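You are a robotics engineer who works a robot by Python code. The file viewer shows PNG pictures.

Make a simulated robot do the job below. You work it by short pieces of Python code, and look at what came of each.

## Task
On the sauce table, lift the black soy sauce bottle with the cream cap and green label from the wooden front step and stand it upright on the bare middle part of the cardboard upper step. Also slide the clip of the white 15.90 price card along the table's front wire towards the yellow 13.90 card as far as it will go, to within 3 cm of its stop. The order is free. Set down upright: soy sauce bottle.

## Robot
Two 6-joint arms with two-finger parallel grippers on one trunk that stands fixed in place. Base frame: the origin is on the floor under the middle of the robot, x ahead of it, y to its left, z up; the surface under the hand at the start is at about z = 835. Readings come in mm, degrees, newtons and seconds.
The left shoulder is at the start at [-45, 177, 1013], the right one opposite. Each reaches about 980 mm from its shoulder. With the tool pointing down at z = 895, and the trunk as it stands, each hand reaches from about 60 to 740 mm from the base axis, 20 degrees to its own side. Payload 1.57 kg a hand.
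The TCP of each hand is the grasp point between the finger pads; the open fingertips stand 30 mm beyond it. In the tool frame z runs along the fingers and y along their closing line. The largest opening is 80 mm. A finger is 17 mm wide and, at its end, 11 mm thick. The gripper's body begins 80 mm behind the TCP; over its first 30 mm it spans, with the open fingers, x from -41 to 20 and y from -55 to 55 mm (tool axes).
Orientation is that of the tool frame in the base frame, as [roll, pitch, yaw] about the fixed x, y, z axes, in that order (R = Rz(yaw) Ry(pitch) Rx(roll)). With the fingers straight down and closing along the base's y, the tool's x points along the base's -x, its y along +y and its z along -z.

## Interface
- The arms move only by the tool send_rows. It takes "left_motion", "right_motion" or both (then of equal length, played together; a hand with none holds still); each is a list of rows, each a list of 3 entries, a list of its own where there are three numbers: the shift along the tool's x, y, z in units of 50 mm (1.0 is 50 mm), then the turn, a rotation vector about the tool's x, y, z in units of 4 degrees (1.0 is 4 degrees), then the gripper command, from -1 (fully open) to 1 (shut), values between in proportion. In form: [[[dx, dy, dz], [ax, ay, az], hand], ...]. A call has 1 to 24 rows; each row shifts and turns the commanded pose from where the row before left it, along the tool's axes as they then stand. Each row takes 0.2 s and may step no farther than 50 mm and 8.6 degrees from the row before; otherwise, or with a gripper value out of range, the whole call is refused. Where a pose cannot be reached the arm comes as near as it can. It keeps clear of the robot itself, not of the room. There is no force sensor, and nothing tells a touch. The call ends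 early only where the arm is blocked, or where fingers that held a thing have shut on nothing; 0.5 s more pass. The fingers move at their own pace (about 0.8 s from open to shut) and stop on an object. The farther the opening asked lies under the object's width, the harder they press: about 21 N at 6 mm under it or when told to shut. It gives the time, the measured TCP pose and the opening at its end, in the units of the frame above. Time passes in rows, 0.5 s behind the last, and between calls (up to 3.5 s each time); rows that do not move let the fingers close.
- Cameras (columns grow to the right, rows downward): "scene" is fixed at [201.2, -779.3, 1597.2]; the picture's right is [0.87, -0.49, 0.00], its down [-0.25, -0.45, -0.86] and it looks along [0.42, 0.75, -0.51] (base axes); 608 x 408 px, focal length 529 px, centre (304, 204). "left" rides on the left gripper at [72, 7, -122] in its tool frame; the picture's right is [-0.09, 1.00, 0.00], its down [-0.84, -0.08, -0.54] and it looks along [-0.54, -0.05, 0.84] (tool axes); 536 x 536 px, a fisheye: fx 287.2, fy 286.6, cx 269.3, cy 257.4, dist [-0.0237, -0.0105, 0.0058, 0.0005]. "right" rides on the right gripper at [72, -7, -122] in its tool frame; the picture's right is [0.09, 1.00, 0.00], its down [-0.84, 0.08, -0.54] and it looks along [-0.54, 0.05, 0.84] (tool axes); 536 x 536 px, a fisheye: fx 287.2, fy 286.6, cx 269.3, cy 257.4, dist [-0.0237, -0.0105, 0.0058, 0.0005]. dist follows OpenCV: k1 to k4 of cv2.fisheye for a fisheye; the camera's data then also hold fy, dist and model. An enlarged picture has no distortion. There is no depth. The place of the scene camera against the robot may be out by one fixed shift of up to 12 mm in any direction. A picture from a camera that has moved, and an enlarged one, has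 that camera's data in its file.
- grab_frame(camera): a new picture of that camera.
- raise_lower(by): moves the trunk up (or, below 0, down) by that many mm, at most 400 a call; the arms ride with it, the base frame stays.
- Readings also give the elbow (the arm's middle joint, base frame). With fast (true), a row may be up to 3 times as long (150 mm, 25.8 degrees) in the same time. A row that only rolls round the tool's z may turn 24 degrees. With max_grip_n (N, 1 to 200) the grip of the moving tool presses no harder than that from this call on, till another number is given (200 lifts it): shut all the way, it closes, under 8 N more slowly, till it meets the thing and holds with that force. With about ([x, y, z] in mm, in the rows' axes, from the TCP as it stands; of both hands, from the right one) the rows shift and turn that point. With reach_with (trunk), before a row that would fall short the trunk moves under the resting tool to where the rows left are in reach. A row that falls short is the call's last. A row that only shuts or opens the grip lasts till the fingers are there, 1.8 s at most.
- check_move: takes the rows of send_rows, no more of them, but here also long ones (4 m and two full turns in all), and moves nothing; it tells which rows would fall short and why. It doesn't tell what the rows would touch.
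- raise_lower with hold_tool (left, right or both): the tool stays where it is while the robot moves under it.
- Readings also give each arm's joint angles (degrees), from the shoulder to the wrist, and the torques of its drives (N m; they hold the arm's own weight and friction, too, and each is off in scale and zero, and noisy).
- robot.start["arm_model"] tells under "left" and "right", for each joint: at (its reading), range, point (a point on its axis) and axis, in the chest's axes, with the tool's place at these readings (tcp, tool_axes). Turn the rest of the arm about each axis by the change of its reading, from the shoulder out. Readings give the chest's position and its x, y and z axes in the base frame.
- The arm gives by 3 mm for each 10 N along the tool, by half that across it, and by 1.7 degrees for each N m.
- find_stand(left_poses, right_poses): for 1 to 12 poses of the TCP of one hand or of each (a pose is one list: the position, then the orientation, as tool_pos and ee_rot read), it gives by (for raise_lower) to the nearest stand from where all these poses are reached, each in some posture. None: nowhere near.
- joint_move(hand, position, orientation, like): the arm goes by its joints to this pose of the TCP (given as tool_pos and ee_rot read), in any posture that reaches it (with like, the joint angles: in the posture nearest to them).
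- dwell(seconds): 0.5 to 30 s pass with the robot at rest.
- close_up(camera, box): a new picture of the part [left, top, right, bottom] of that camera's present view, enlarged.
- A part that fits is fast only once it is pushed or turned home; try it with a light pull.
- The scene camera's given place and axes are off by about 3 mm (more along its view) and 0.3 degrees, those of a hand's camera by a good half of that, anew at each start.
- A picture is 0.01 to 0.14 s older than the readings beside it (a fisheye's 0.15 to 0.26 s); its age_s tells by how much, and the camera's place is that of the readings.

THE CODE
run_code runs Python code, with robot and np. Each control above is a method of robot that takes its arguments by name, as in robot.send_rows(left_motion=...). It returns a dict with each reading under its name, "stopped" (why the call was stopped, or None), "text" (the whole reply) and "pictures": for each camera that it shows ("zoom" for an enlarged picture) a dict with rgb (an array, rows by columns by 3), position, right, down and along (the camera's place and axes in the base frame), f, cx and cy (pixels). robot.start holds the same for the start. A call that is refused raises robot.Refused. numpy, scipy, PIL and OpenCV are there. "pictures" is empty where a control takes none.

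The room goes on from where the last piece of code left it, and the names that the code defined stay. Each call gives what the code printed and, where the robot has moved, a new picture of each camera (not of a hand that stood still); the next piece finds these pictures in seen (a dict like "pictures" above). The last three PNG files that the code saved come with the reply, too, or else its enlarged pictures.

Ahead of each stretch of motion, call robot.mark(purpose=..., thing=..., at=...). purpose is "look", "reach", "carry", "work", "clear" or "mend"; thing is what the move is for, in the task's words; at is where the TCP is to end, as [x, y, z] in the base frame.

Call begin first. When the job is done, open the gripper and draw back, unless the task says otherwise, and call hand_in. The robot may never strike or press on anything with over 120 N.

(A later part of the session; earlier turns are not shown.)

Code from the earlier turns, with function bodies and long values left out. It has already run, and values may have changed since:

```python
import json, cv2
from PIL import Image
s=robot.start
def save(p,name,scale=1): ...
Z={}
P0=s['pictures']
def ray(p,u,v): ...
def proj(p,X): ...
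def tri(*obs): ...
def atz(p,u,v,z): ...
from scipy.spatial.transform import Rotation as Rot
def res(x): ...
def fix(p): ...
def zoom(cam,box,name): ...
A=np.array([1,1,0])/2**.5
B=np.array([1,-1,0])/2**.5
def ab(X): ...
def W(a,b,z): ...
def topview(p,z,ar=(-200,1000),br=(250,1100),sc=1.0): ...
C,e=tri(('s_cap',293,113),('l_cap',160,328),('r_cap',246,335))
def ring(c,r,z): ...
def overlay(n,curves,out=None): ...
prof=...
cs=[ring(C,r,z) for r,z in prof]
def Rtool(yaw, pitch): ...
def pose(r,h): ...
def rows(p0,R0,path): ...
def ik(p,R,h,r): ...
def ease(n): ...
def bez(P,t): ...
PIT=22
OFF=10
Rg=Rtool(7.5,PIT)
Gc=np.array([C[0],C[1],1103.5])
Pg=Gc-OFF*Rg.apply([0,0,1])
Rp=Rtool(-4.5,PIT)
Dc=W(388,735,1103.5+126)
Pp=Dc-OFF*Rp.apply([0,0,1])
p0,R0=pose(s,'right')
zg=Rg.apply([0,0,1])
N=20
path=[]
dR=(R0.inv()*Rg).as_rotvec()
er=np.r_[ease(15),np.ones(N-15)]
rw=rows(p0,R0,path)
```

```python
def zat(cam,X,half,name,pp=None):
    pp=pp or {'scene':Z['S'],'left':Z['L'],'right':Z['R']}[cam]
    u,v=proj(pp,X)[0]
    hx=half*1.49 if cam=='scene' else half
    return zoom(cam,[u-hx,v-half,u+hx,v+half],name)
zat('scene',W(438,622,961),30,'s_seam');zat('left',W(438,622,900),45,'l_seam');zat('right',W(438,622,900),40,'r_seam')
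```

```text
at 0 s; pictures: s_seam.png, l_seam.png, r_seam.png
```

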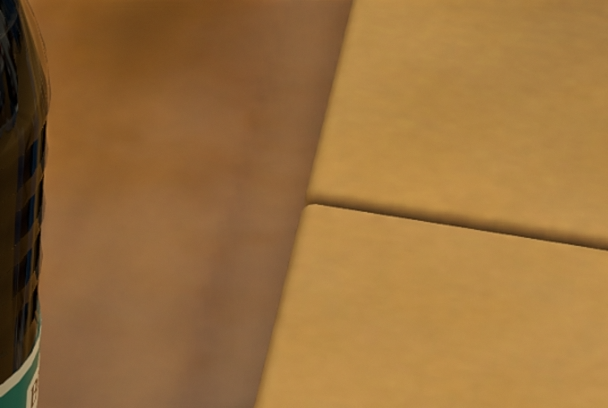

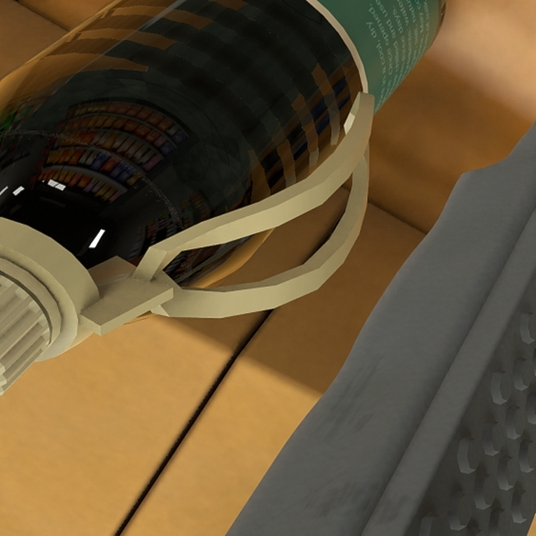

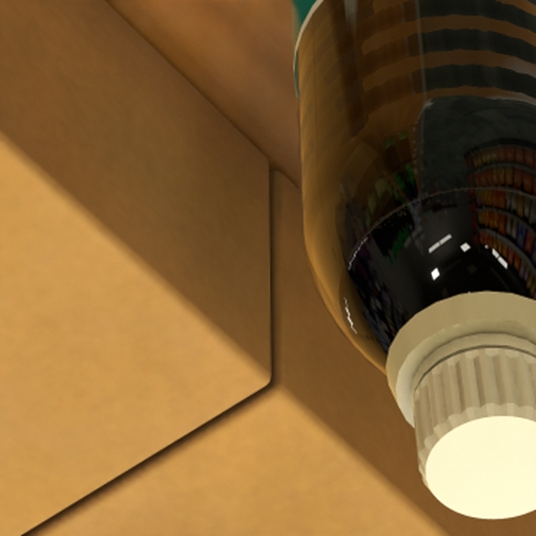

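```python
def atb(p,u,v,b):
    if isinstance(p,str): p=Z[p]
    o,d=ray(p,u,v); return ab(o+d*(b-o@B)/(d@B))
print(ab(atz('s_seam',331,100,961)),ab(atz('s_seam',281,300,961)))
for b in (618,620,622):
    print(b,'top L',atb('l_seam',300,386,b),atb('l_seam',200,333,b),'bot L',atb('l_seam',400,219,b),'top R',atb('r_seam',100,220,b),atb('r_seam',380,477,b),'bot R',atb('r_seam',200,92,b))
robot.mark(purpose='reach',thing='soy sauce bottle',at=Pg.round(1).tolist())
r=robot.send_rows(right_motion=rw);print(r['text'])
cmdR=(path[-1][0],path[-1][1])
zoom('scene',[265,160,385,240],'s_cap');zoom('left',[30,223,130,323],'l_cap');zoom('right',[180,150,380,350],'r_cap')
```

```text
[494.8 621.3 961. ] [393.9 620.9 961. ]
618 top L [466.9 618.  967.8] [422.8 618.  966.6] bot L [461.1 618.  844.1] top R [344.4 618.  965.8] [491.6 618.  969. ] bot R [389.2 618.  843.4]
620 top L [466.9 620.  966. ] [422.6 620.  964.9] bot L [461.1 620.  841.8] top R [346.3 620.  962.4] [494.5 620.  965.6] bot R [391.4 620.  839.2]
622 top L [467.  622.  964.2] [422.5 622.  963.1] bot L [461.1 622.  839.5] top R [348.1 622.  959. ] [497.4 622.  962.3] bot R [393.5 622.  834.9]
time: 4.3
left_tool_pos: [515.4, 206.5, 1244.6]
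left_ee_rot: [-179.9, 0.0, -180.0]
left_width: 79.9
left_joint angles: [3.3, 30.7, 0.0, 45.8, 0.4, 83.0, -3.3]
left_joint torques: [-1.1, -16.68, -0.05, -10.52, 0.12, -0.05, -0.03]
left_elbow: [164.0, 185.3, 1285.2]
right_tool_pos: [621.2, -90.5, 1108.8]
right_ee_rot: [179.2, 67.8, -173.2]
right_width: 80.1
right_joint angles: [-7.8, 7.5, 0.0, 109.8, -1.6, 15.1, 1.0]
right_joint torques: [0.66, -14.69, -0.15, -10.38, 0.11, -1.0, -0.09]
right_elbow: [41.0, -172.6, 1344.9]
right joints allow a turn about the tool's z of: [170.0, -170.0]
trunk travel left (down, up): [-294.0, 34.0]
chest position: [-74.2, 1.1, 1017.6]
chest axes: [[0.9925, 0.0, -0.1223], [0.0, 1.0, 0.0], [0.1223, 0.0, 0.9925]]
at 4 s; pictures: scene, right, s_cap.png, l_cap.png, r_cap.png
```

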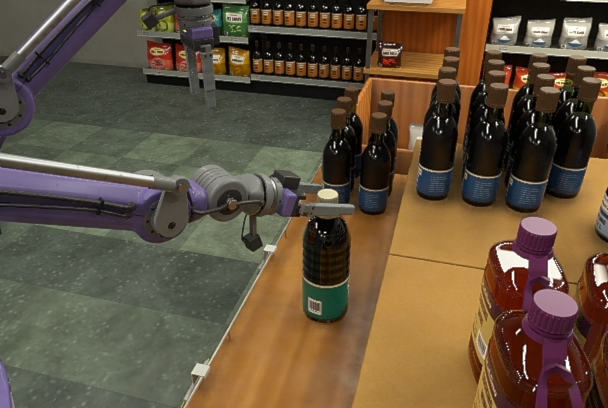

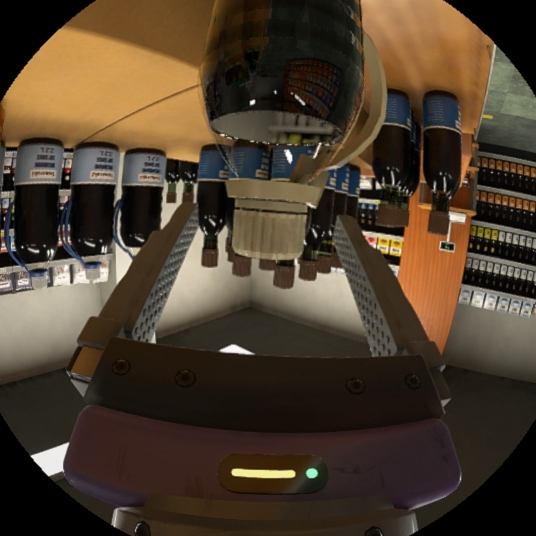

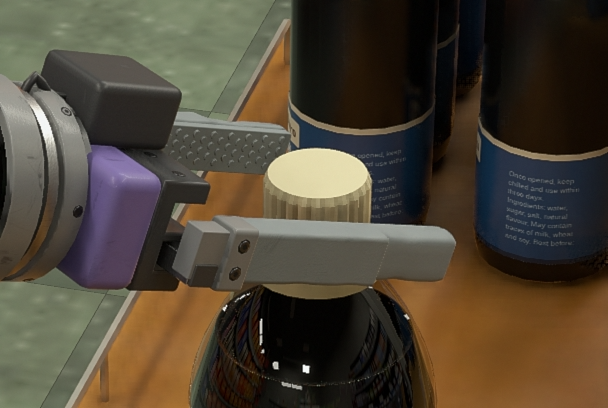

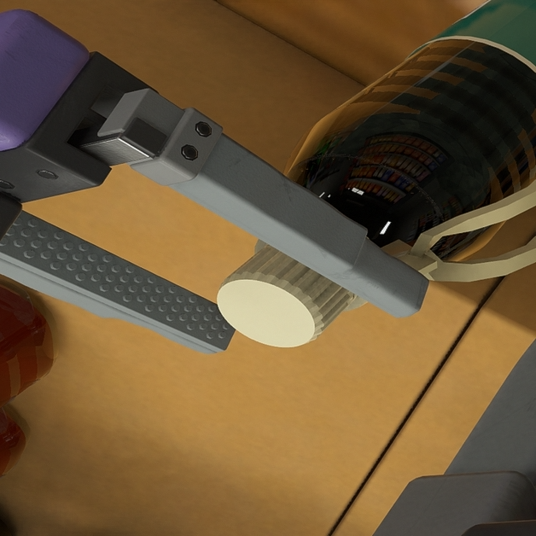

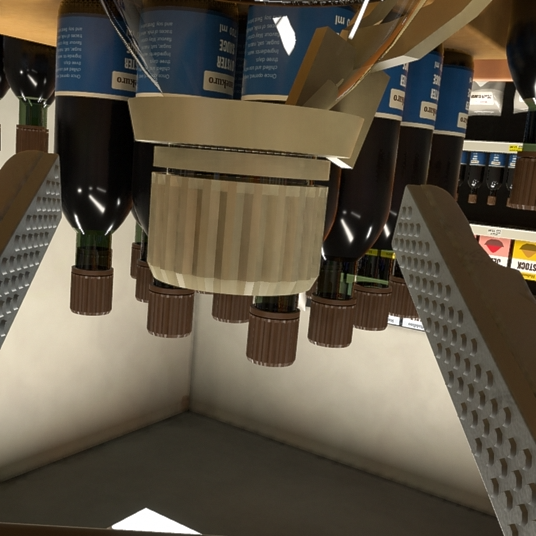

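```python
robot.mark(purpose='reach',thing='soy sauce bottle',at=Pg.round(1).tolist())
P1=Pg+[0,0.8,-1.2]
path=[(P1,Rg,1),(P1,Rg,1)]
r=robot.send_rows(right_motion=rows(*cmdR,path));cmdR=(P1,Rg)
def brief(r,h): print(r['time'],r['stopped'],r[h+'_tool_pos'],r[h+'_ee_rot'],r[h+'_width'],r[h+'_joint angles'],r[h+'_joint torques'],r['chest position'])
brief(r,'right');r_grip=r
zoom('right',[180,150,380,350],'r_cap0');zoom('scene',[250,160,410,335],'s_b0')
if 32<r['right_width']<41:
    robot.mark(purpose='carry',thing='soy sauce bottle',at=Pp.round(1).tolist())
    path=[(P1+[0,0,22*t],Rg,1) for t in ease(5)]
    r=robot.send_rows(right_motion=rows(*cmdR,path));cmdR=path[-1][:2];brief(r,'right')
    zoom('right',[180,150,380,350],'r_cap1');zoom('scene',[250,160,410,335],'s_b1')
    Image.fromarray(np.hstack([Z['r_cap0']['rgb'],Z['r_cap1']['rgb']])).save('o1.png')
    Image.fromarray(np.hstack([Z['s_b0']['rgb'],Z['s_b1']['rgb']])).save('o2.png')
```

```text
5.0 None [622.3, -88.1, 1105.2] [179.3, 67.9, -173.2] 37.3 [-7.9, 7.7, 0.0, 110.1, -2.4, 15.1, 1.8] [-1.46, -15.35, -0.38, -9.52, 0.12, -0.8, 0.01] [-74.2, 1.2, 1017.6]
7.2 None [622.0, -86.7, 1127.4] [179.8, 67.8, -172.7] 37.0 [-8.1, 5.9, 0.0, 106.1, -3.2, 15.3, 2.5] [-0.8, -15.91, -0.23, -14.86, -0.14, -4.36, -0.03] [-73.3, -1.0, 1016.7]
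at 7 s; pictures: scene, right, s_b1.png, o1.png, o2.png
```

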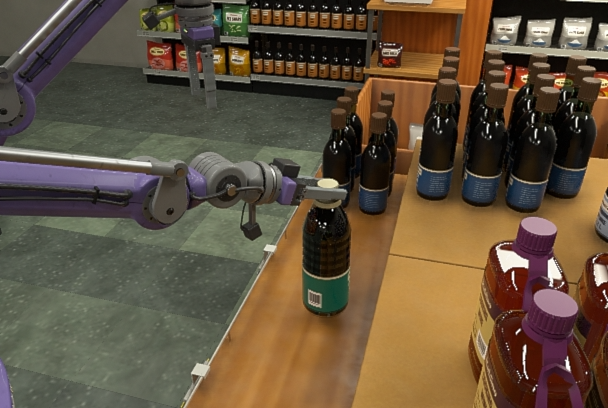

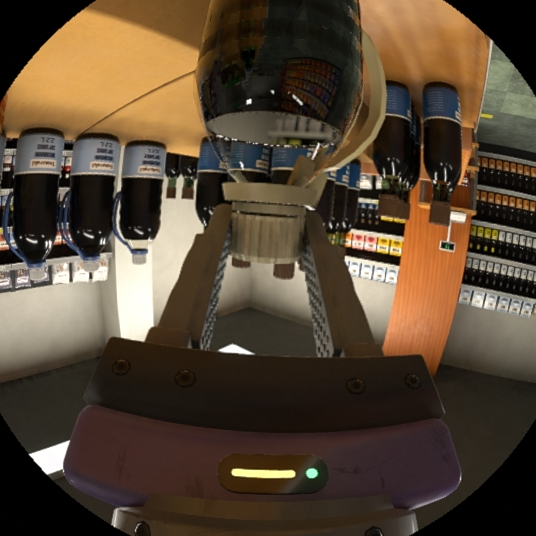

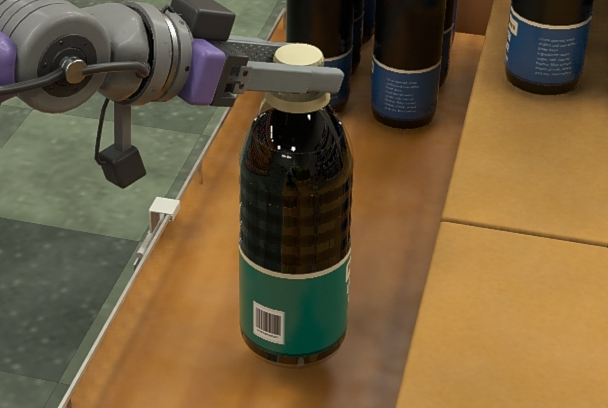

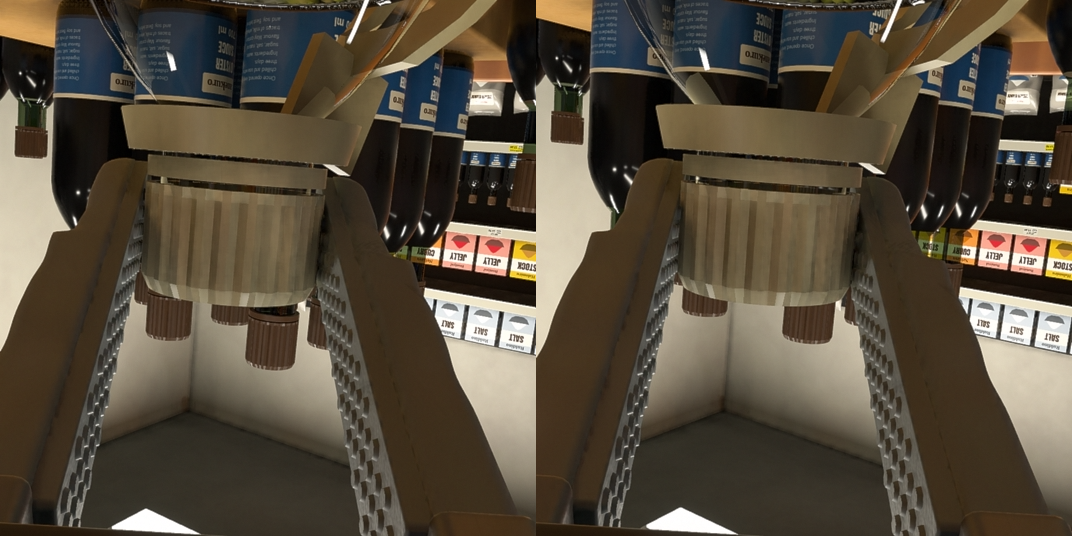

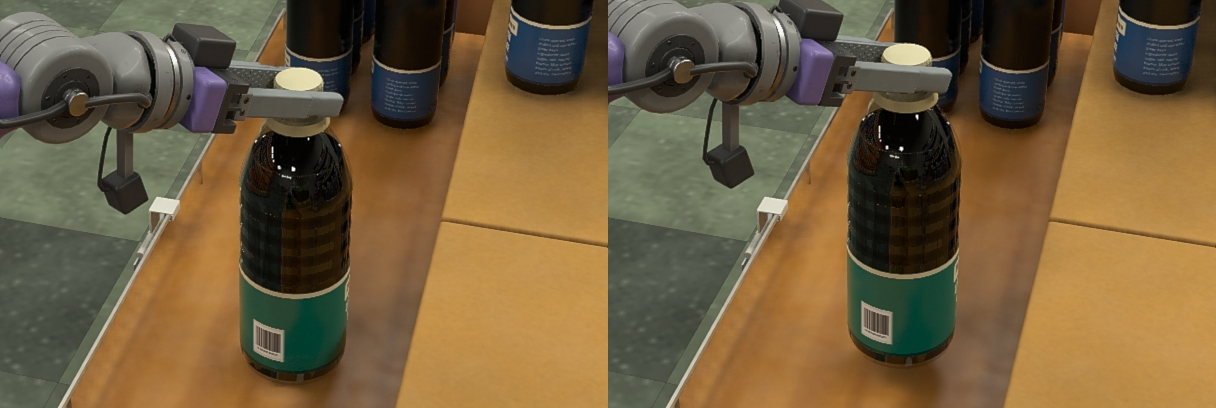

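```python
def arc(P,N):
    tt=np.linspace(0,1,400);X=np.array([bez(P,t) for t in tt]);L=np.r_[0,np.cumsum(np.linalg.norm(np.diff(X,axis=0),axis=1))]
    return [bez(P,np.interp(e*L[-1],L,tt)) for e in ease(N)]
Pp=np.array([Pp[0],Pp[1],P1[2]+124])
a0=cmdR[0];a1=Pp+[0,0,9]
pts=arc([a0,a0+[0,0,130],a0+[0,0,170],a1+[0,0,40],a1+[0,0,30],a1],22)
path=[]
for p in pts:
    k=np.linalg.norm((p-a0)[:2])/np.linalg.norm((a1-a0)[:2])
    path.append((p,Rtool(7.5-12*k,PIT),1))
    print(ab(p+path[-1][1].apply([0,0,OFF]))[:2],round(p[2]-P1[2]),end=' | ')
clear=min(p[2]-P1[2]-124 for p,R,g in path[:16] if (p+R.apply([0,0,OFF]))@B+45>600)
rw=rows(*cmdR,path);ck=robot.check_move(right_motion=rw)['text'];print(ck,clear)
if 'every row' in ck and clear>20:
    robot.mark(purpose='carry',thing='soy sauce bottle',at=Pp.round(1).tolist())
    r=robot.send_rows(right_motion=rw);cmdR=path[-1][:2];brief(r,'right')
    zoom('right',[180,150,380,350],'r_cap1')
    zat('scene',W(388,735,1105),95,'s_b1');Z['L']=robot.grab_frame(camera='left')['pictures']['left'];zat('left',W(388,735,1050),70,'l_b1')
    pp,RR=pose(r,'right');pg,RG=pose(r_grip,'right')
    cs2=[pp+(RR*RG.inv()).apply(c-pg) for c in cs]
    overlay('s_b1',cs2,'o1.png');overlay('l_b1',cs2,'o2.png');save(Z['r_cap1'],'o3.png')
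```

```text
[384.5 508.1] 24 | [384.5 508.1] 29 | [384.5 508.1] 38 | [384.5 508.2] 49 | [384.5 508.8] 64 | [384.5 510.4] 81 | [384.6 514.2] 101 | [384.7 522.3] 121 | [384.9 536.7] 139 | [385.2 556.6] 152 | [385.6 579.7] 161 | [386.  603.8] 166 | [386.4 627.9] 169 | [386.7 651.1] 169 | [387.1 672.8] 168 | [387.4 692.5] 165 | [387.6 709.5] 161 | [387.8 723.3] 156 | [388. 732.] 148 | [388.  734.7] 140 | [388. 735.] 135 | [388. 735.] 133 | every row is in reach 28.340764622462075
12.3 None [785.0, -244.9, 1238.2] [179.7, 68.0, 175.4] 37.3 [5.1, 31.9, 0.0, 73.3, 4.2, 14.9, -3.7] [0.75, -25.69, -0.45, -15.98, 0.04, -4.39, -0.11] [-73.0, -1.3, 1016.7]
Traceback (most recent call last):
  File "code15", line 19, in <module>
    zat('scene',W(388,735,1105),95,'s_b1');Z['L']=robot.grab_frame(camera='left')['pictures']['left'];zat('left',W(388,735,1050),70,'l_b1')
                                                                                                      ~~~^^^^^^^^^^^^^^^^^^^^^^^^^^^^^^^^^^
  File "code12", line 6, in zat
    return zoom(cam,[u-hx,v-half,u+hx,v+half],name)
  File "code8", line 14, in zoom
    r=robot.close_up(camera=cam,box=[int(x) for x in box])
Refused: -1 is not a number from 0 to 536
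at 12 s; pictures: scene, right, r_cap1.png, s_b1.png
```

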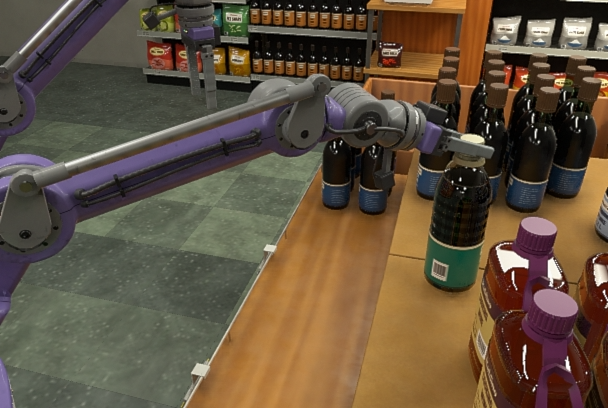

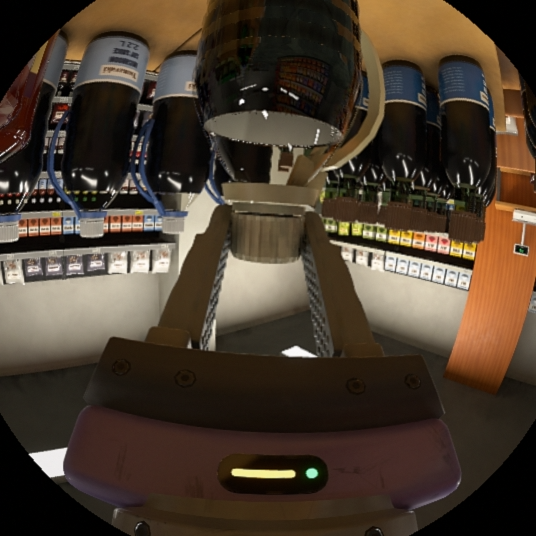

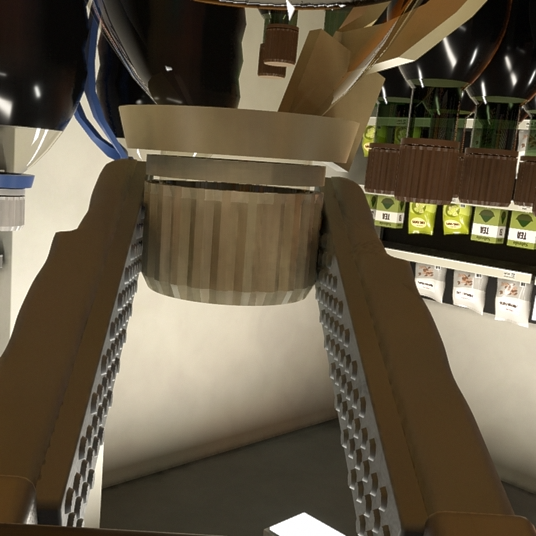

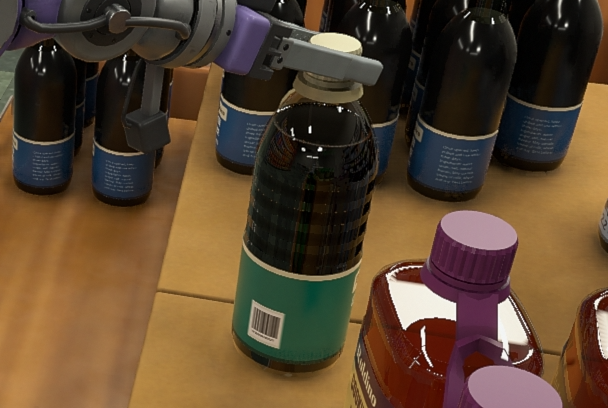

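```python
zat('left',W(388,735,1020),55,'l_b1')
pp,RR=pose(r,'right');pg,RG=pose(r_grip,'right')
cs2=[pp+(RR*RG.inv()).apply(c-pg) for c in cs]
overlay('s_b1',cs2,'o1.png');overlay('l_b1',cs2,'o2.png');save(Z['L'],'o3.png')
```

```text
at 12 s; pictures: o1.png, o2.png, o3.png
```

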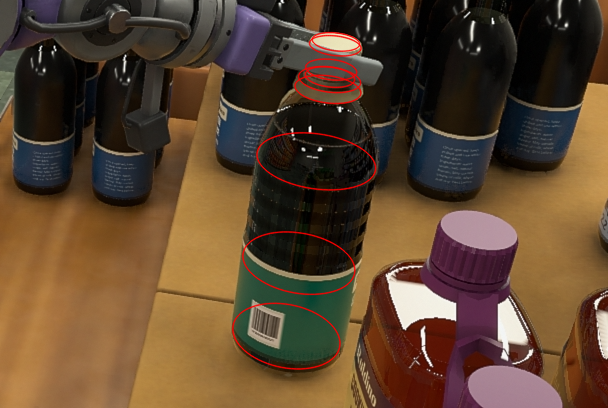

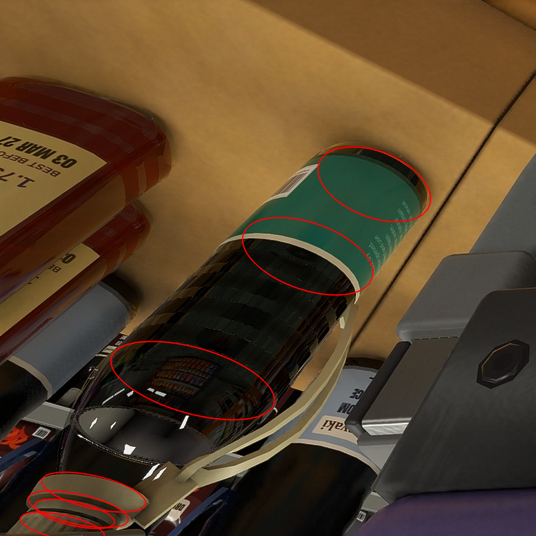

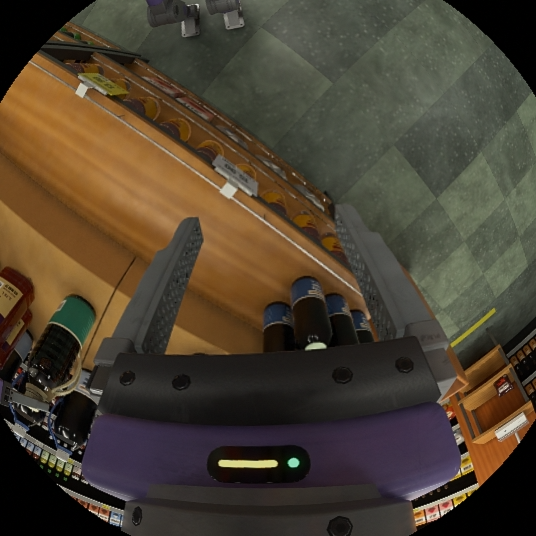

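```python
a0=cmdR[0]
path=[(a0+[0,0,-11*t],cmdR[1],1) for t in ease(4)]
robot.mark(purpose='carry',thing='soy sauce bottle',at=path[-1][0].round(1).tolist())
r=robot.send_rows(right_motion=rows(*cmdR,path));cmdR=path[-1][:2];brief(r,'right')
zoom('right',[180,150,380,350],'r_cap1');zat('scene',W(388,735,1105),95,'s_b1');
```

```text
13.4 None [779.7, -243.6, 1236.3] [179.9, 69.0, 175.5] 37.1 [5.2, 31.0, 0.0, 75.1, 4.1, 14.1, -3.6] [-2.52, -18.82, -0.19, -6.28, 0.09, 2.52, 0.03] [-74.4, 0.1, 1017.4]
at 13 s; pictures: scene, right, r_cap1.png, s_b1.png
```

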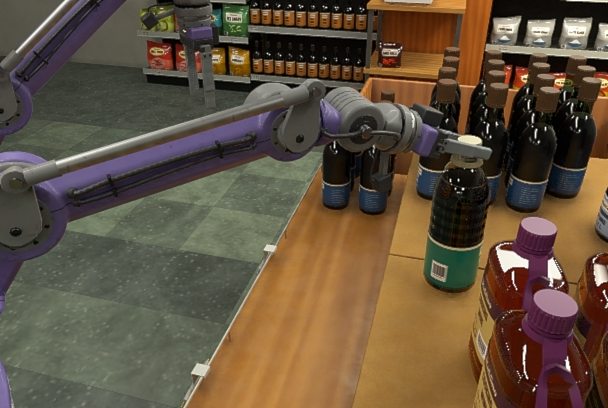

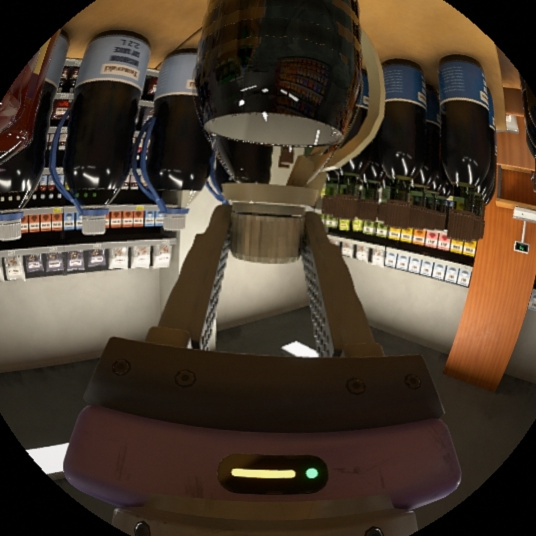

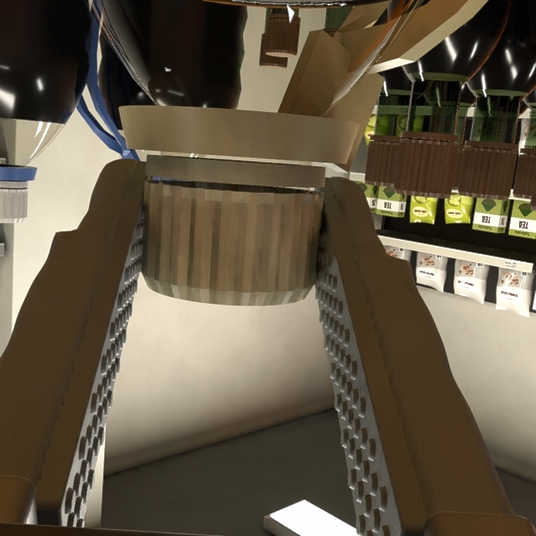

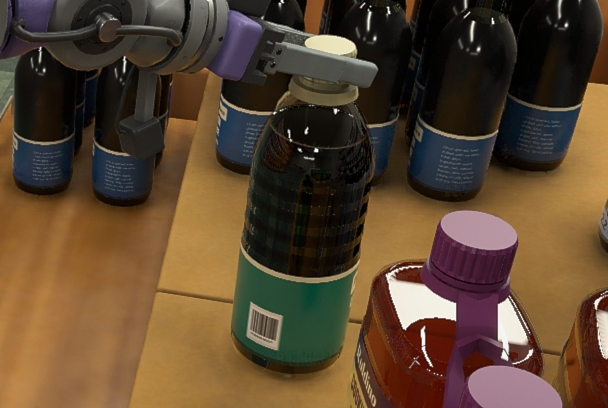

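```python
a0=cmdR[0]
path=[(a0+[0,0,5.5*t],cmdR[1],1) for t in (0.5,1)]
robot.mark(purpose='carry',thing='soy sauce bottle',at=path[-1][0].round(1).tolist())
r=robot.send_rows(right_motion=rows(*cmdR,path));cmdR=path[-1][:2];brief(r,'right');print(cmdR[0])
zat('scene',W(388,735,1105),95,'s_b1');zat('left',W(388,735,1020),55,'l_b1');
```

```text
14.0 None [782.1, -245.5, 1237.2] [179.9, 68.5, 175.6] 37.1 [5.2, 31.1, 0.0, 74.5, 4.0, 14.4, -3.6] [-1.84, -22.45, -0.38, -10.88, 0.06, -0.49, 0.0] [-73.9, -0.6, 1016.6]
[ 784.83765871 -244.638593   1233.54606593]
at 14 s; pictures: scene, s_b1.png, l_b1.png
```

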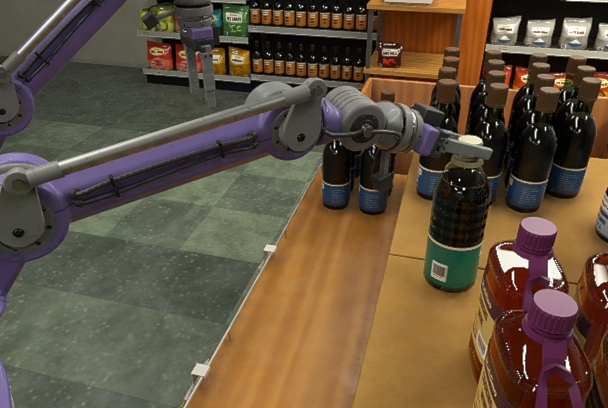

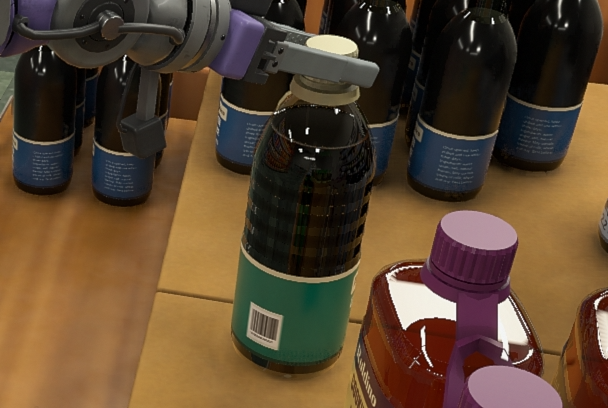

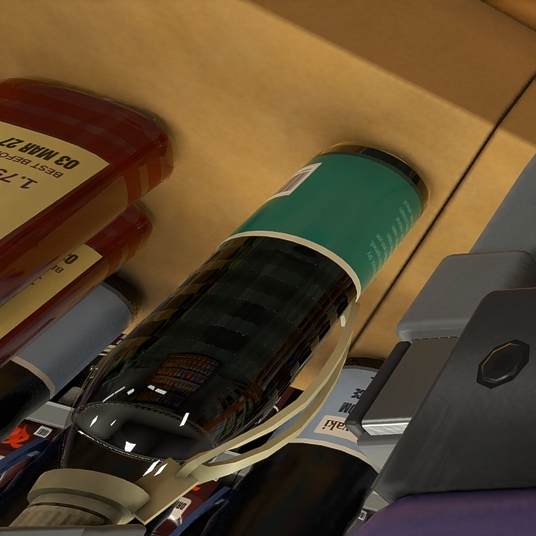

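```python
a0,Ra=cmdR;za=Ra.apply([0,0,1])
a1=a0+[0,0,2];a2=a1-170*za
robot.mark(purpose='clear',thing='soy sauce bottle',at=a2.round(1).tolist())
path=[(a0+[0,0,0.5],Ra,-1),(a0+[0,0,1.2],Ra,-1),(a1,Ra,-1)]+[(a1+(a2-a1)*t,Ra,-1) for t in ease(9)]
r=robot.send_rows(right_motion=rows(*cmdR,path));cmdR=path[-1][:2];brief(r,'right')
zat('scene',W(388,735,1105),95,'s_b1');Z['L']=robot.grab_frame(camera='left')['pictures']['left']
cs2=[ring(W(388,735,0),rr,z+130) for rr,z in prof];overlay('s_b1',cs2,'o1.png')
if r['stopped'] is None:
    p0,R0=pose(r,'left');Rc=Rtool(45,90);Pc=W(517.6,345,928)
    N=16;dR=(R0.inv()*Rc).as_rotvec();er=np.r_[ease(13),np.ones(3)]
    pts=arc([p0,p0+[40,-35,-60],Pc+[0,0,140],Pc],N)
    path=[(p,R0*Rot.from_rotvec(dR*k),-1+0.875*k) for p,k in zip(pts,er)]
    rw=rows(p0,R0,path);ck=robot.check_move(left_motion=rw)['text'];print(ck,ik(Pc,Rc,'left',r),ik(W(265,345,888),Rc,'left',r))
    if 'every row' in ck:
        robot.mark(purpose='reach',thing='clip of the white 15.90 price card',at=W(517.6,345,889).round(1).tolist())
        r=robot.send_rows(left_motion=rw);cmdL=path[-1][:2];brief(r,'left')
        Z['L']=r['pictures']['left'] if 'left' in r['pictures'] else robot.grab_frame(camera='left')['pictures']['left']
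        zat('scene',W(517.6,345,875),30,'s_c');zat('left',W(517.6,345,871),80,'l_c')
```

```text
18.0 None [628.7, -231.1, 1299.1] [179.1, 67.9, 175.0] 79.6 [5.5, 2.8, 0.0, 75.5, 5.4, 15.0, -4.7] [0.07, -14.67, -0.04, -11.25, -0.04, -0.99, 0.01] [-73.7, -0.3, 1016.8]
every row is in reach [ -4.9  40.2  98.7   0.6  83.  576. ] [-26.8  24.5 120.3   3.2  83.7 442.7]
21.5 None [609.0, 124.0, 929.2] [179.9, 0.1, -134.9] 46.0 [-4.9, 40.3, 0.0, 98.7, -0.7, 83.0, 50.0] [-1.18, -20.01, 0.4, -12.55, 0.19, -0.04, 0.02] [-73.8, -0.3, 1016.8]
at 22 s; pictures: scene, right, left, o1.png, s_c.png, l_c.png
```

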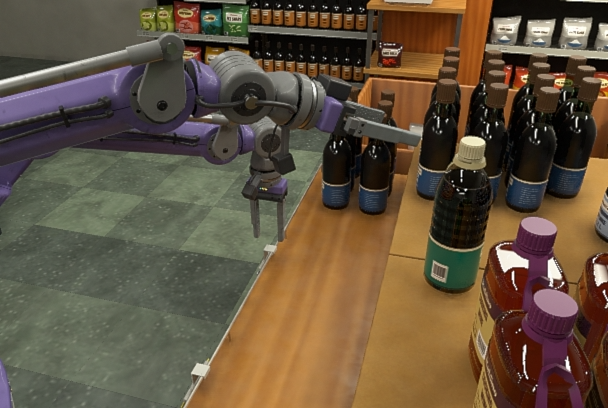

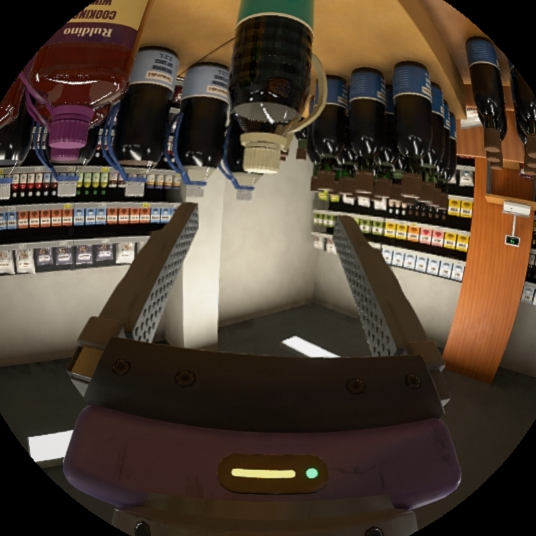

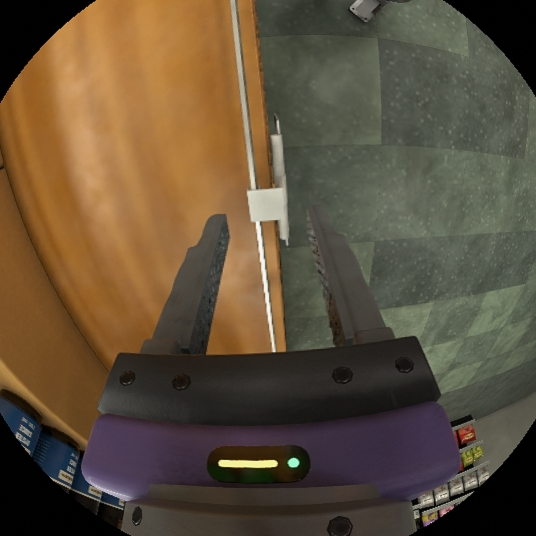

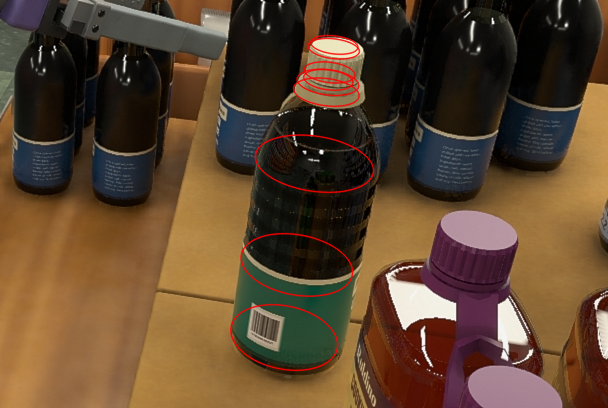

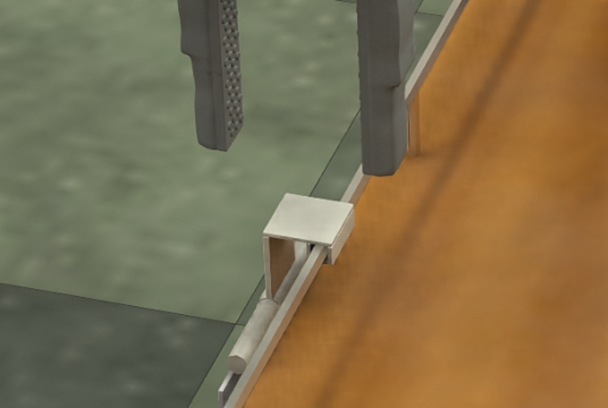

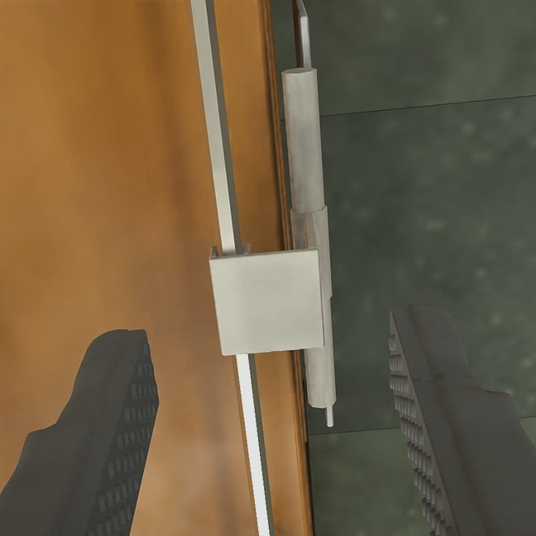

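```python
for nm,o1,o2,o3 in (('front near',(263,234),(318,249),(233,305)),('back near',(332,245),(209,259),(190,363)),('back far',(353,204),(222,355),(253,410)),('front far',(286,194),(324,347),(298,351))):
    X,e=tri(('s_c',*o1),('l_c',*o2));X2,e2=tri(('s_c',*o1),('l_c',*o2),('l_white',*o3));print(nm,ab(X),e,ab(X2),e2)
def ata(p,u,v,a):
    if isinstance(p,str): p=Z[p]
    o,d=ray(p,u,v); return ab(o+d*(a-o@A)/(d@A))
print('lip bottom',ata('s_c',332,264,506),'front plate bottom',ata('s_c',268,298,506),'top',ata('s_c',263,234,506))
print('fingertip',ata('s_c',215,150,510),ata('s_c',363,175,510))
print('wire',ab(atz('l_c',198,0,868)),ab(atz('l_c',227,245,868)),ab(atz('l_c',262,530,868)),ab(atz('L',233,5,868)))
print('wire at post',ab(atz('s_post',262,194,868)),ab(atz('l_post',110,213,868)))
print('roll end',ab(tri(('s_c',237,364),('l_c',300,70))[0]))
print('TCP',ab(r['left_tool_pos']))
print('yellow card ends',ab(tri(('l_yellow',122,147),('r_yellow',142,47))[0]),ab(tri(('l_yellow',318,300),('r_yellow',393,412))[0]))
```

```text
front near [509.4 332.8 867.9] [1.0, 1.0] [507.1 334.  871. ] [1.6, 1.7, 1.3]
back near [509.3 357.2 868.2] [0.8, 0.8] [507.5 357.7 870.3] [1.1, 1.5, 1.0]
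back far [532.2 357.  869.4] [0.9, 0.9] [530.5 357.5 871.3] [1.1, 1.3, 0.7]
front far [532.9 332.9 868.5] [1.0, 1.0] [530.3 333.7 871.2] [1.3, 1.7, 0.8]
lip bottom [506.  357.3 862.4] front plate bottom [506.  333.7 843.4] top [506.  333.1 870.1]
fingertip [510.  316.  898.5] [510.  368.  898.1]
wire [459.5 353.1 868. ] [507.1 353.6 868. ] [586.2 353.7 868. ] [381.6 353.1 868. ]
wire at post [255.5 352.6 868. ] [255.3 354.3 868. ]
roll end [477.6 333.5 836.7]
TCP [518.3 342.9 929.2]
yellow card ends [ 93.9 332.5 837.1] [203.4 332.8 836.3]
at 22 s; pictures: none, as the robot has not moved
```

```python
p0,R0=cmdL;Pk=W(518.8,346,886)
path=[(p0+(Pk-p0)*t,Rc,-0.125) for t in ease(6)]+[(Pk,Rc,1)]
robot.mark(purpose='reach',thing='clip of the white 15.90 price card',at=Pk.round(1).tolist())
r=robot.send_rows(left_motion=rows(p0,R0,path),max_grip_n=14);cmdL=path[-1][:2];brief(r,'left');print(ab(r['left_tool_pos']))
zat('scene',W(517.6,345,875),30,'s_c');zoom('left',[200,150,340,290],'l_c0');
```

```text
24.4 None [611.3, 124.6, 886.5] [179.9, 0.1, -134.9] 24.0 [-4.8, 43.1, 0.0, 104.2, -0.8, 83.0, 49.9] [-1.46, -21.12, 0.82, -12.03, 0.22, -0.09, 0.02] [-73.9, -0.2, 1016.8]
[520.4 344.1 886.5]
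at 24 s; pictures: scene, left, s_c.png, l_c0.png
```

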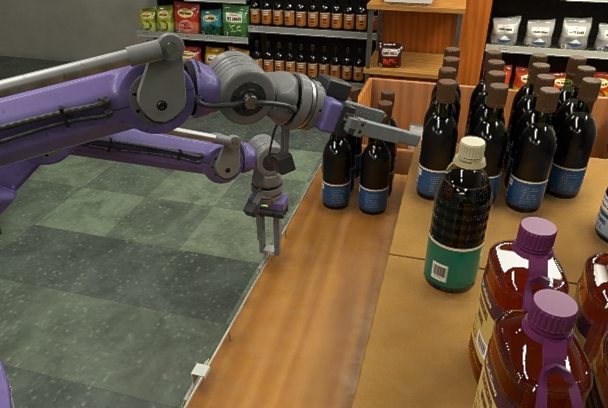

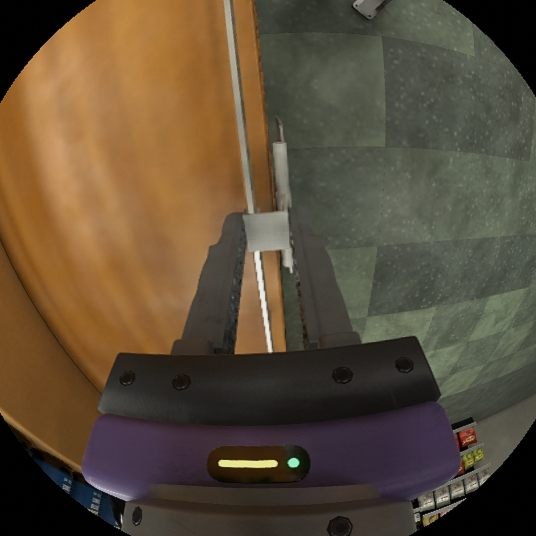

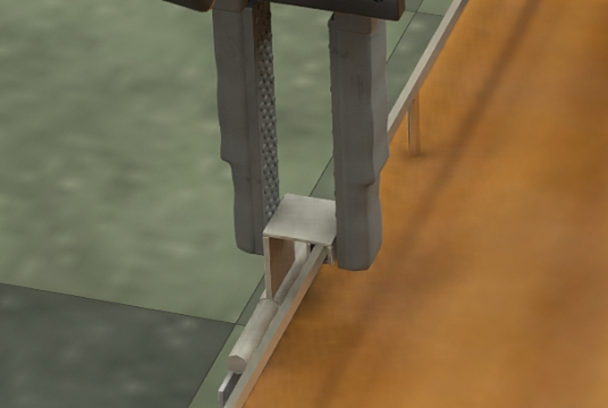

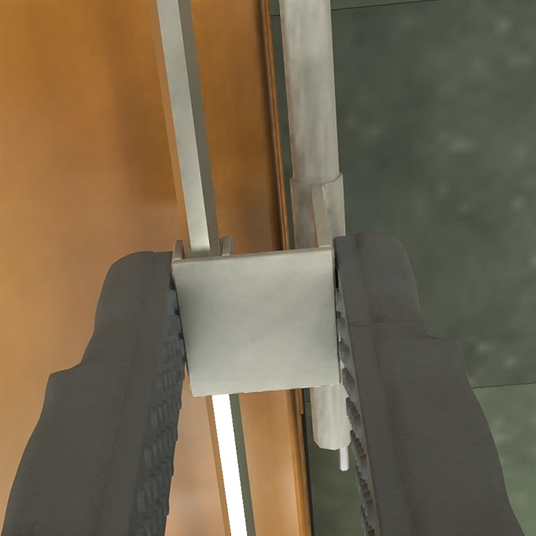

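```python
p0,R0=cmdL;P2=W(320,345.5,886)
path=[(p0+(P2-p0)*t,Rc,1) for t in ease(20)]
robot.mark(purpose='work',thing='clip of the white 15.90 price card',at=W(268,345.5,886).round(1).tolist())
r=robot.send_rows(left_motion=rows(p0,R0,path));cmdL=path[-1][:2];brief(r,'left');print(ab(r['left_tool_pos']))
zat('scene',W(280,345,865),45,'s_c');zoom('left',[200,150,340,290],'l_c1');
```

```text
28.9 None [470.9, -17.4, 888.1] [179.9, 0.2, -134.7] 24.4 [-21.3, 27.1, 0.0, 118.2, -2.9, 83.4, 66.7] [-2.63, -16.23, -0.03, -9.61, 0.55, -0.09, 0.01] [-73.9, -0.2, 1016.8]
[320.7 345.3 888.1]
at 29 s; pictures: scene, left, s_c.png, l_c1.png
```

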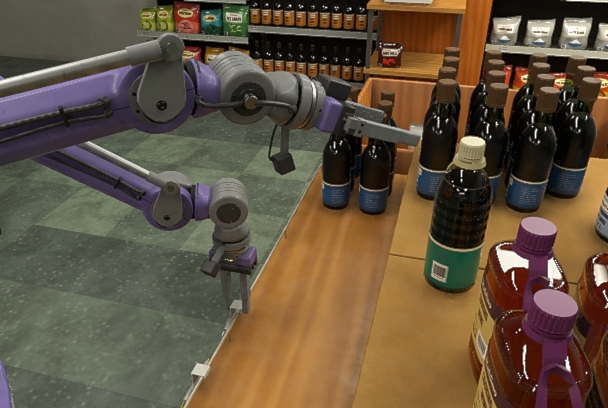

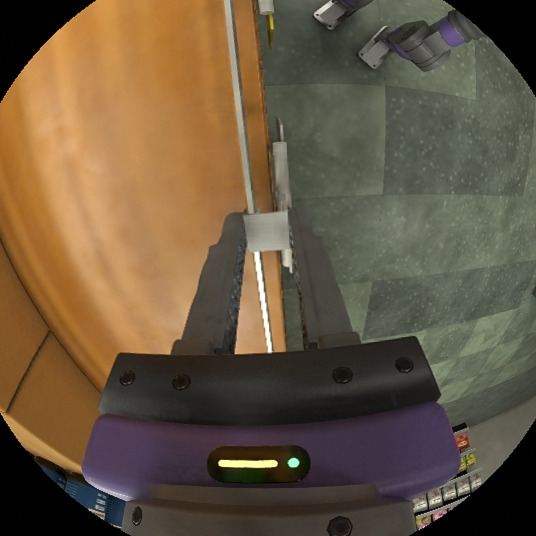

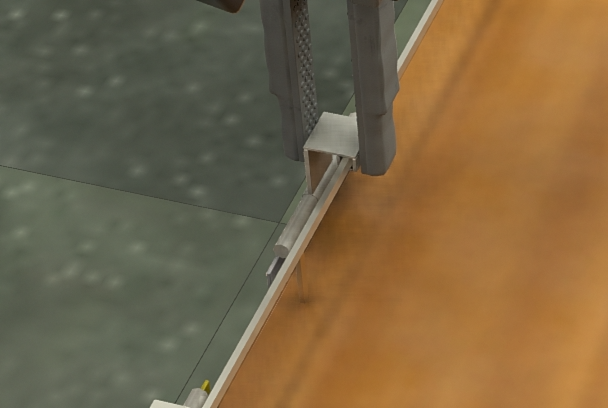

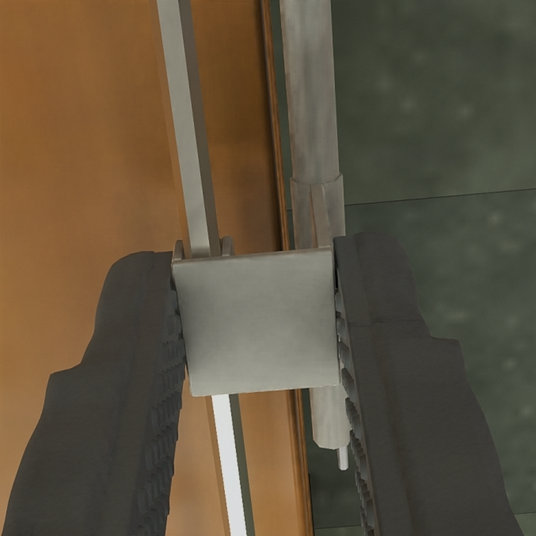

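```python
def edge(n):
    g=Z[n]['rgb'][:,262:285].astype(float).mean(1)[:,2];d=np.convolve(g,[1,1,0,-1,-1],'same');return 330+int(np.argmin(d[330:520]))
e0=edge('l_c1');print(e0,edge('l_c0'))
for a in (306,292,279,267):
    p0,R0=cmdL;P2=W(a,345.5,886)
    path=[(p0+(P2-p0)*t,Rc,1) for t in (1/3,2/3,1)]
    r=robot.send_rows(left_motion=rows(p0,R0,path));cmdL=path[-1][:2];brief(r,'left')
    zoom('left',[200,150,340,290],'l_c2');e=edge('l_c2');print(a,ab(r['left_tool_pos']),e)
    if r['stopped'] or abs(e-e0)>6 or r['left_joint torques'][4]>1.8: break
zat('scene',W(260,345,865),40,'s_c');
```

```text
390 390
29.8 None [460.5, -26.7, 886.9] [179.9, 0.2, -134.7] 24.3 [-22.6, 26.4, 0.0, 118.8, -3.0, 83.5, 68.0] [-2.46, -16.18, 0.0, -9.83, 0.35, 0.27, -0.05] [-73.7, -0.4, 1016.8]
306 [306.7 344.5 886.9] 390
30.7 None [450.5, -35.4, 887.4] [179.8, 0.2, -134.9] 24.3 [-24.1, 25.8, 0.0, 119.4, -3.2, 83.6, 69.5] [-2.69, -15.7, 0.36, -9.94, 0.47, -0.16, -0.1] [-73.9, -0.2, 1016.8]
292 [293.5 343.6 887.4] 390
31.6 None [440.0, -45.6, 887.2] [179.8, 0.2, -134.9] 24.3 [-25.4, 25.2, 0.0, 120.0, -3.4, 83.7, 70.8] [-2.85, -15.37, 0.47, -9.8, 0.59, -0.06, -0.01] [-74.0, -0.2, 1016.8]
279 [278.9 343.4 887.2] 390
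32.5 None [435.8, -51.0, 886.6] [180.0, 0.6, -134.9] 24.3 [-26.5, 24.8, 0.0, 120.3, -3.7, 83.7, 71.8] [-8.04, -16.51, 0.28, -7.97, 2.42, 0.71, 0.12] [-73.3, 0.1, 1016.7]
267 [272.1 344.2 886.6] 390
at 33 s; pictures: scene, left, l_c2.png, s_c.png
```

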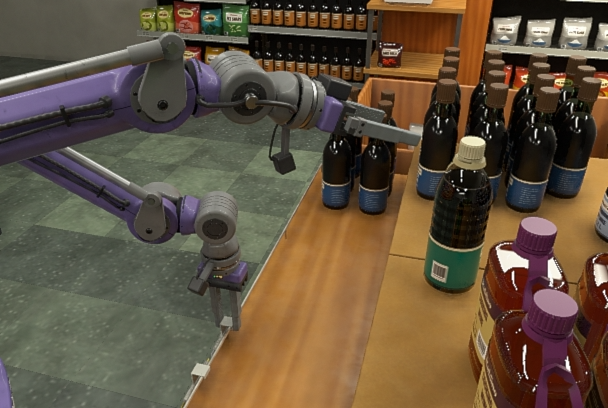

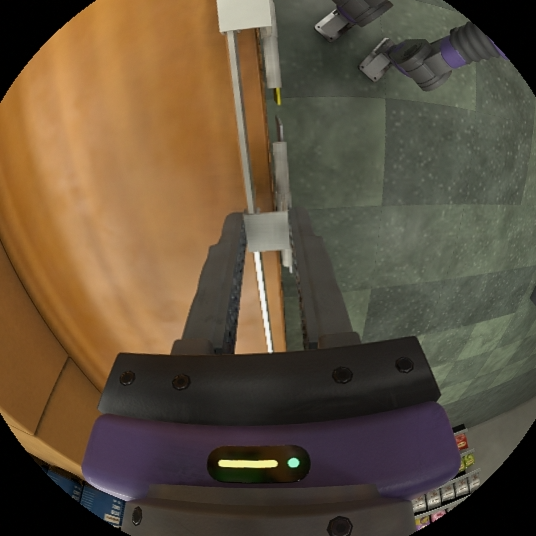

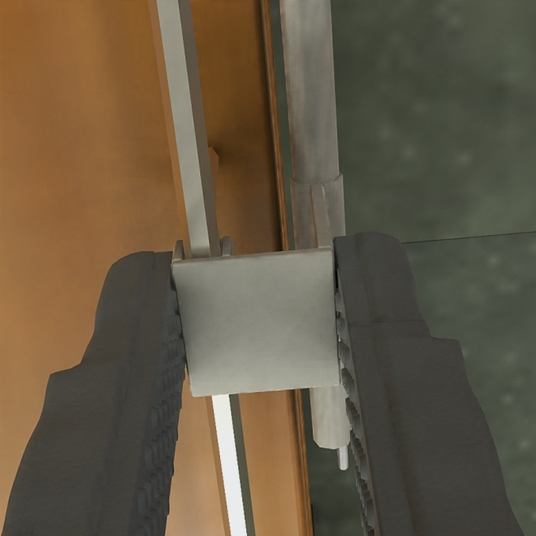

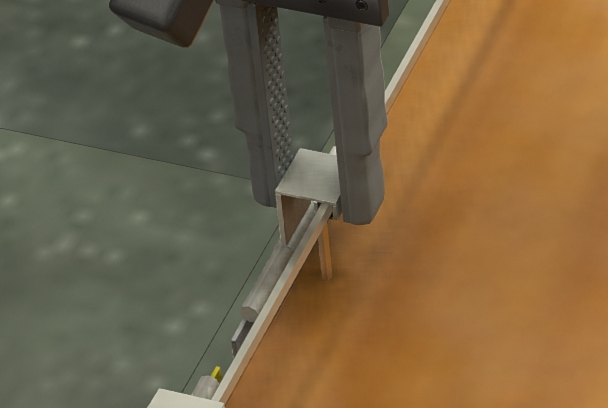

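```python
p0,R0=cmdL;P3=p0+[0,0,160]
robot.mark(purpose='clear',thing='clip of the white 15.90 price card',at=P3.round(1).tolist())
path=[(p0,Rc,-0.3)]+[(p0+(P3-p0)*t,Rc,-1) for t in ease(9)]
r=robot.send_rows(left_motion=rows(p0,R0,path));cmdL=path[-1][:2];brief(r,'left')
Z['L']=robot.grab_frame(camera='left')['pictures']['left'];Z['R']=robot.grab_frame(camera='right')['pictures']['right']
S1=robot.grab_frame(camera='scene')['pictures']['scene']
zat('scene',W(210,345,865),45,'s_c');zat('left',W(230,345,865),90,'l_c');zat('scene',W(388,735,1105),95,'s_b1');zoom('right',[170,0,380,210],'r_b')
def sq(a): return np.array([W(a+i*12,345.3+j*12,870.5) for i,j in((-1,-1),(-1,1),(1,1),(1,-1),(-1,-1))])
cu=[sq(148.3),sq(271),np.array([W(255,353.6,835),W(255,353.6,866)])]
Image.fromarray(np.vstack([overlay('s_c',cu),Z['s_b1']['rgb']])).save('o1.png')
Image.fromarray(np.hstack([overlay('l_c',cu),Z['r_b']['rgb']])).save('o2.png')
Image.fromarray(np.hstack([P0['scene']['rgb'],S1['rgb']])).save('o3.png')
```

```text
35.4 None [431.1, -55.2, 1046.8] [-180.0, 0.1, -134.8] 80.2 [-27.7, 14.0, 0.0, 94.4, -3.5, 83.7, 73.0] [-1.79, -14.41, 0.38, -12.65, 0.17, -0.18, 0.01] [-73.1, 0.1, 1017.8]
at 35 s; pictures: scene, left, o1.png, o2.png, o3.png
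```

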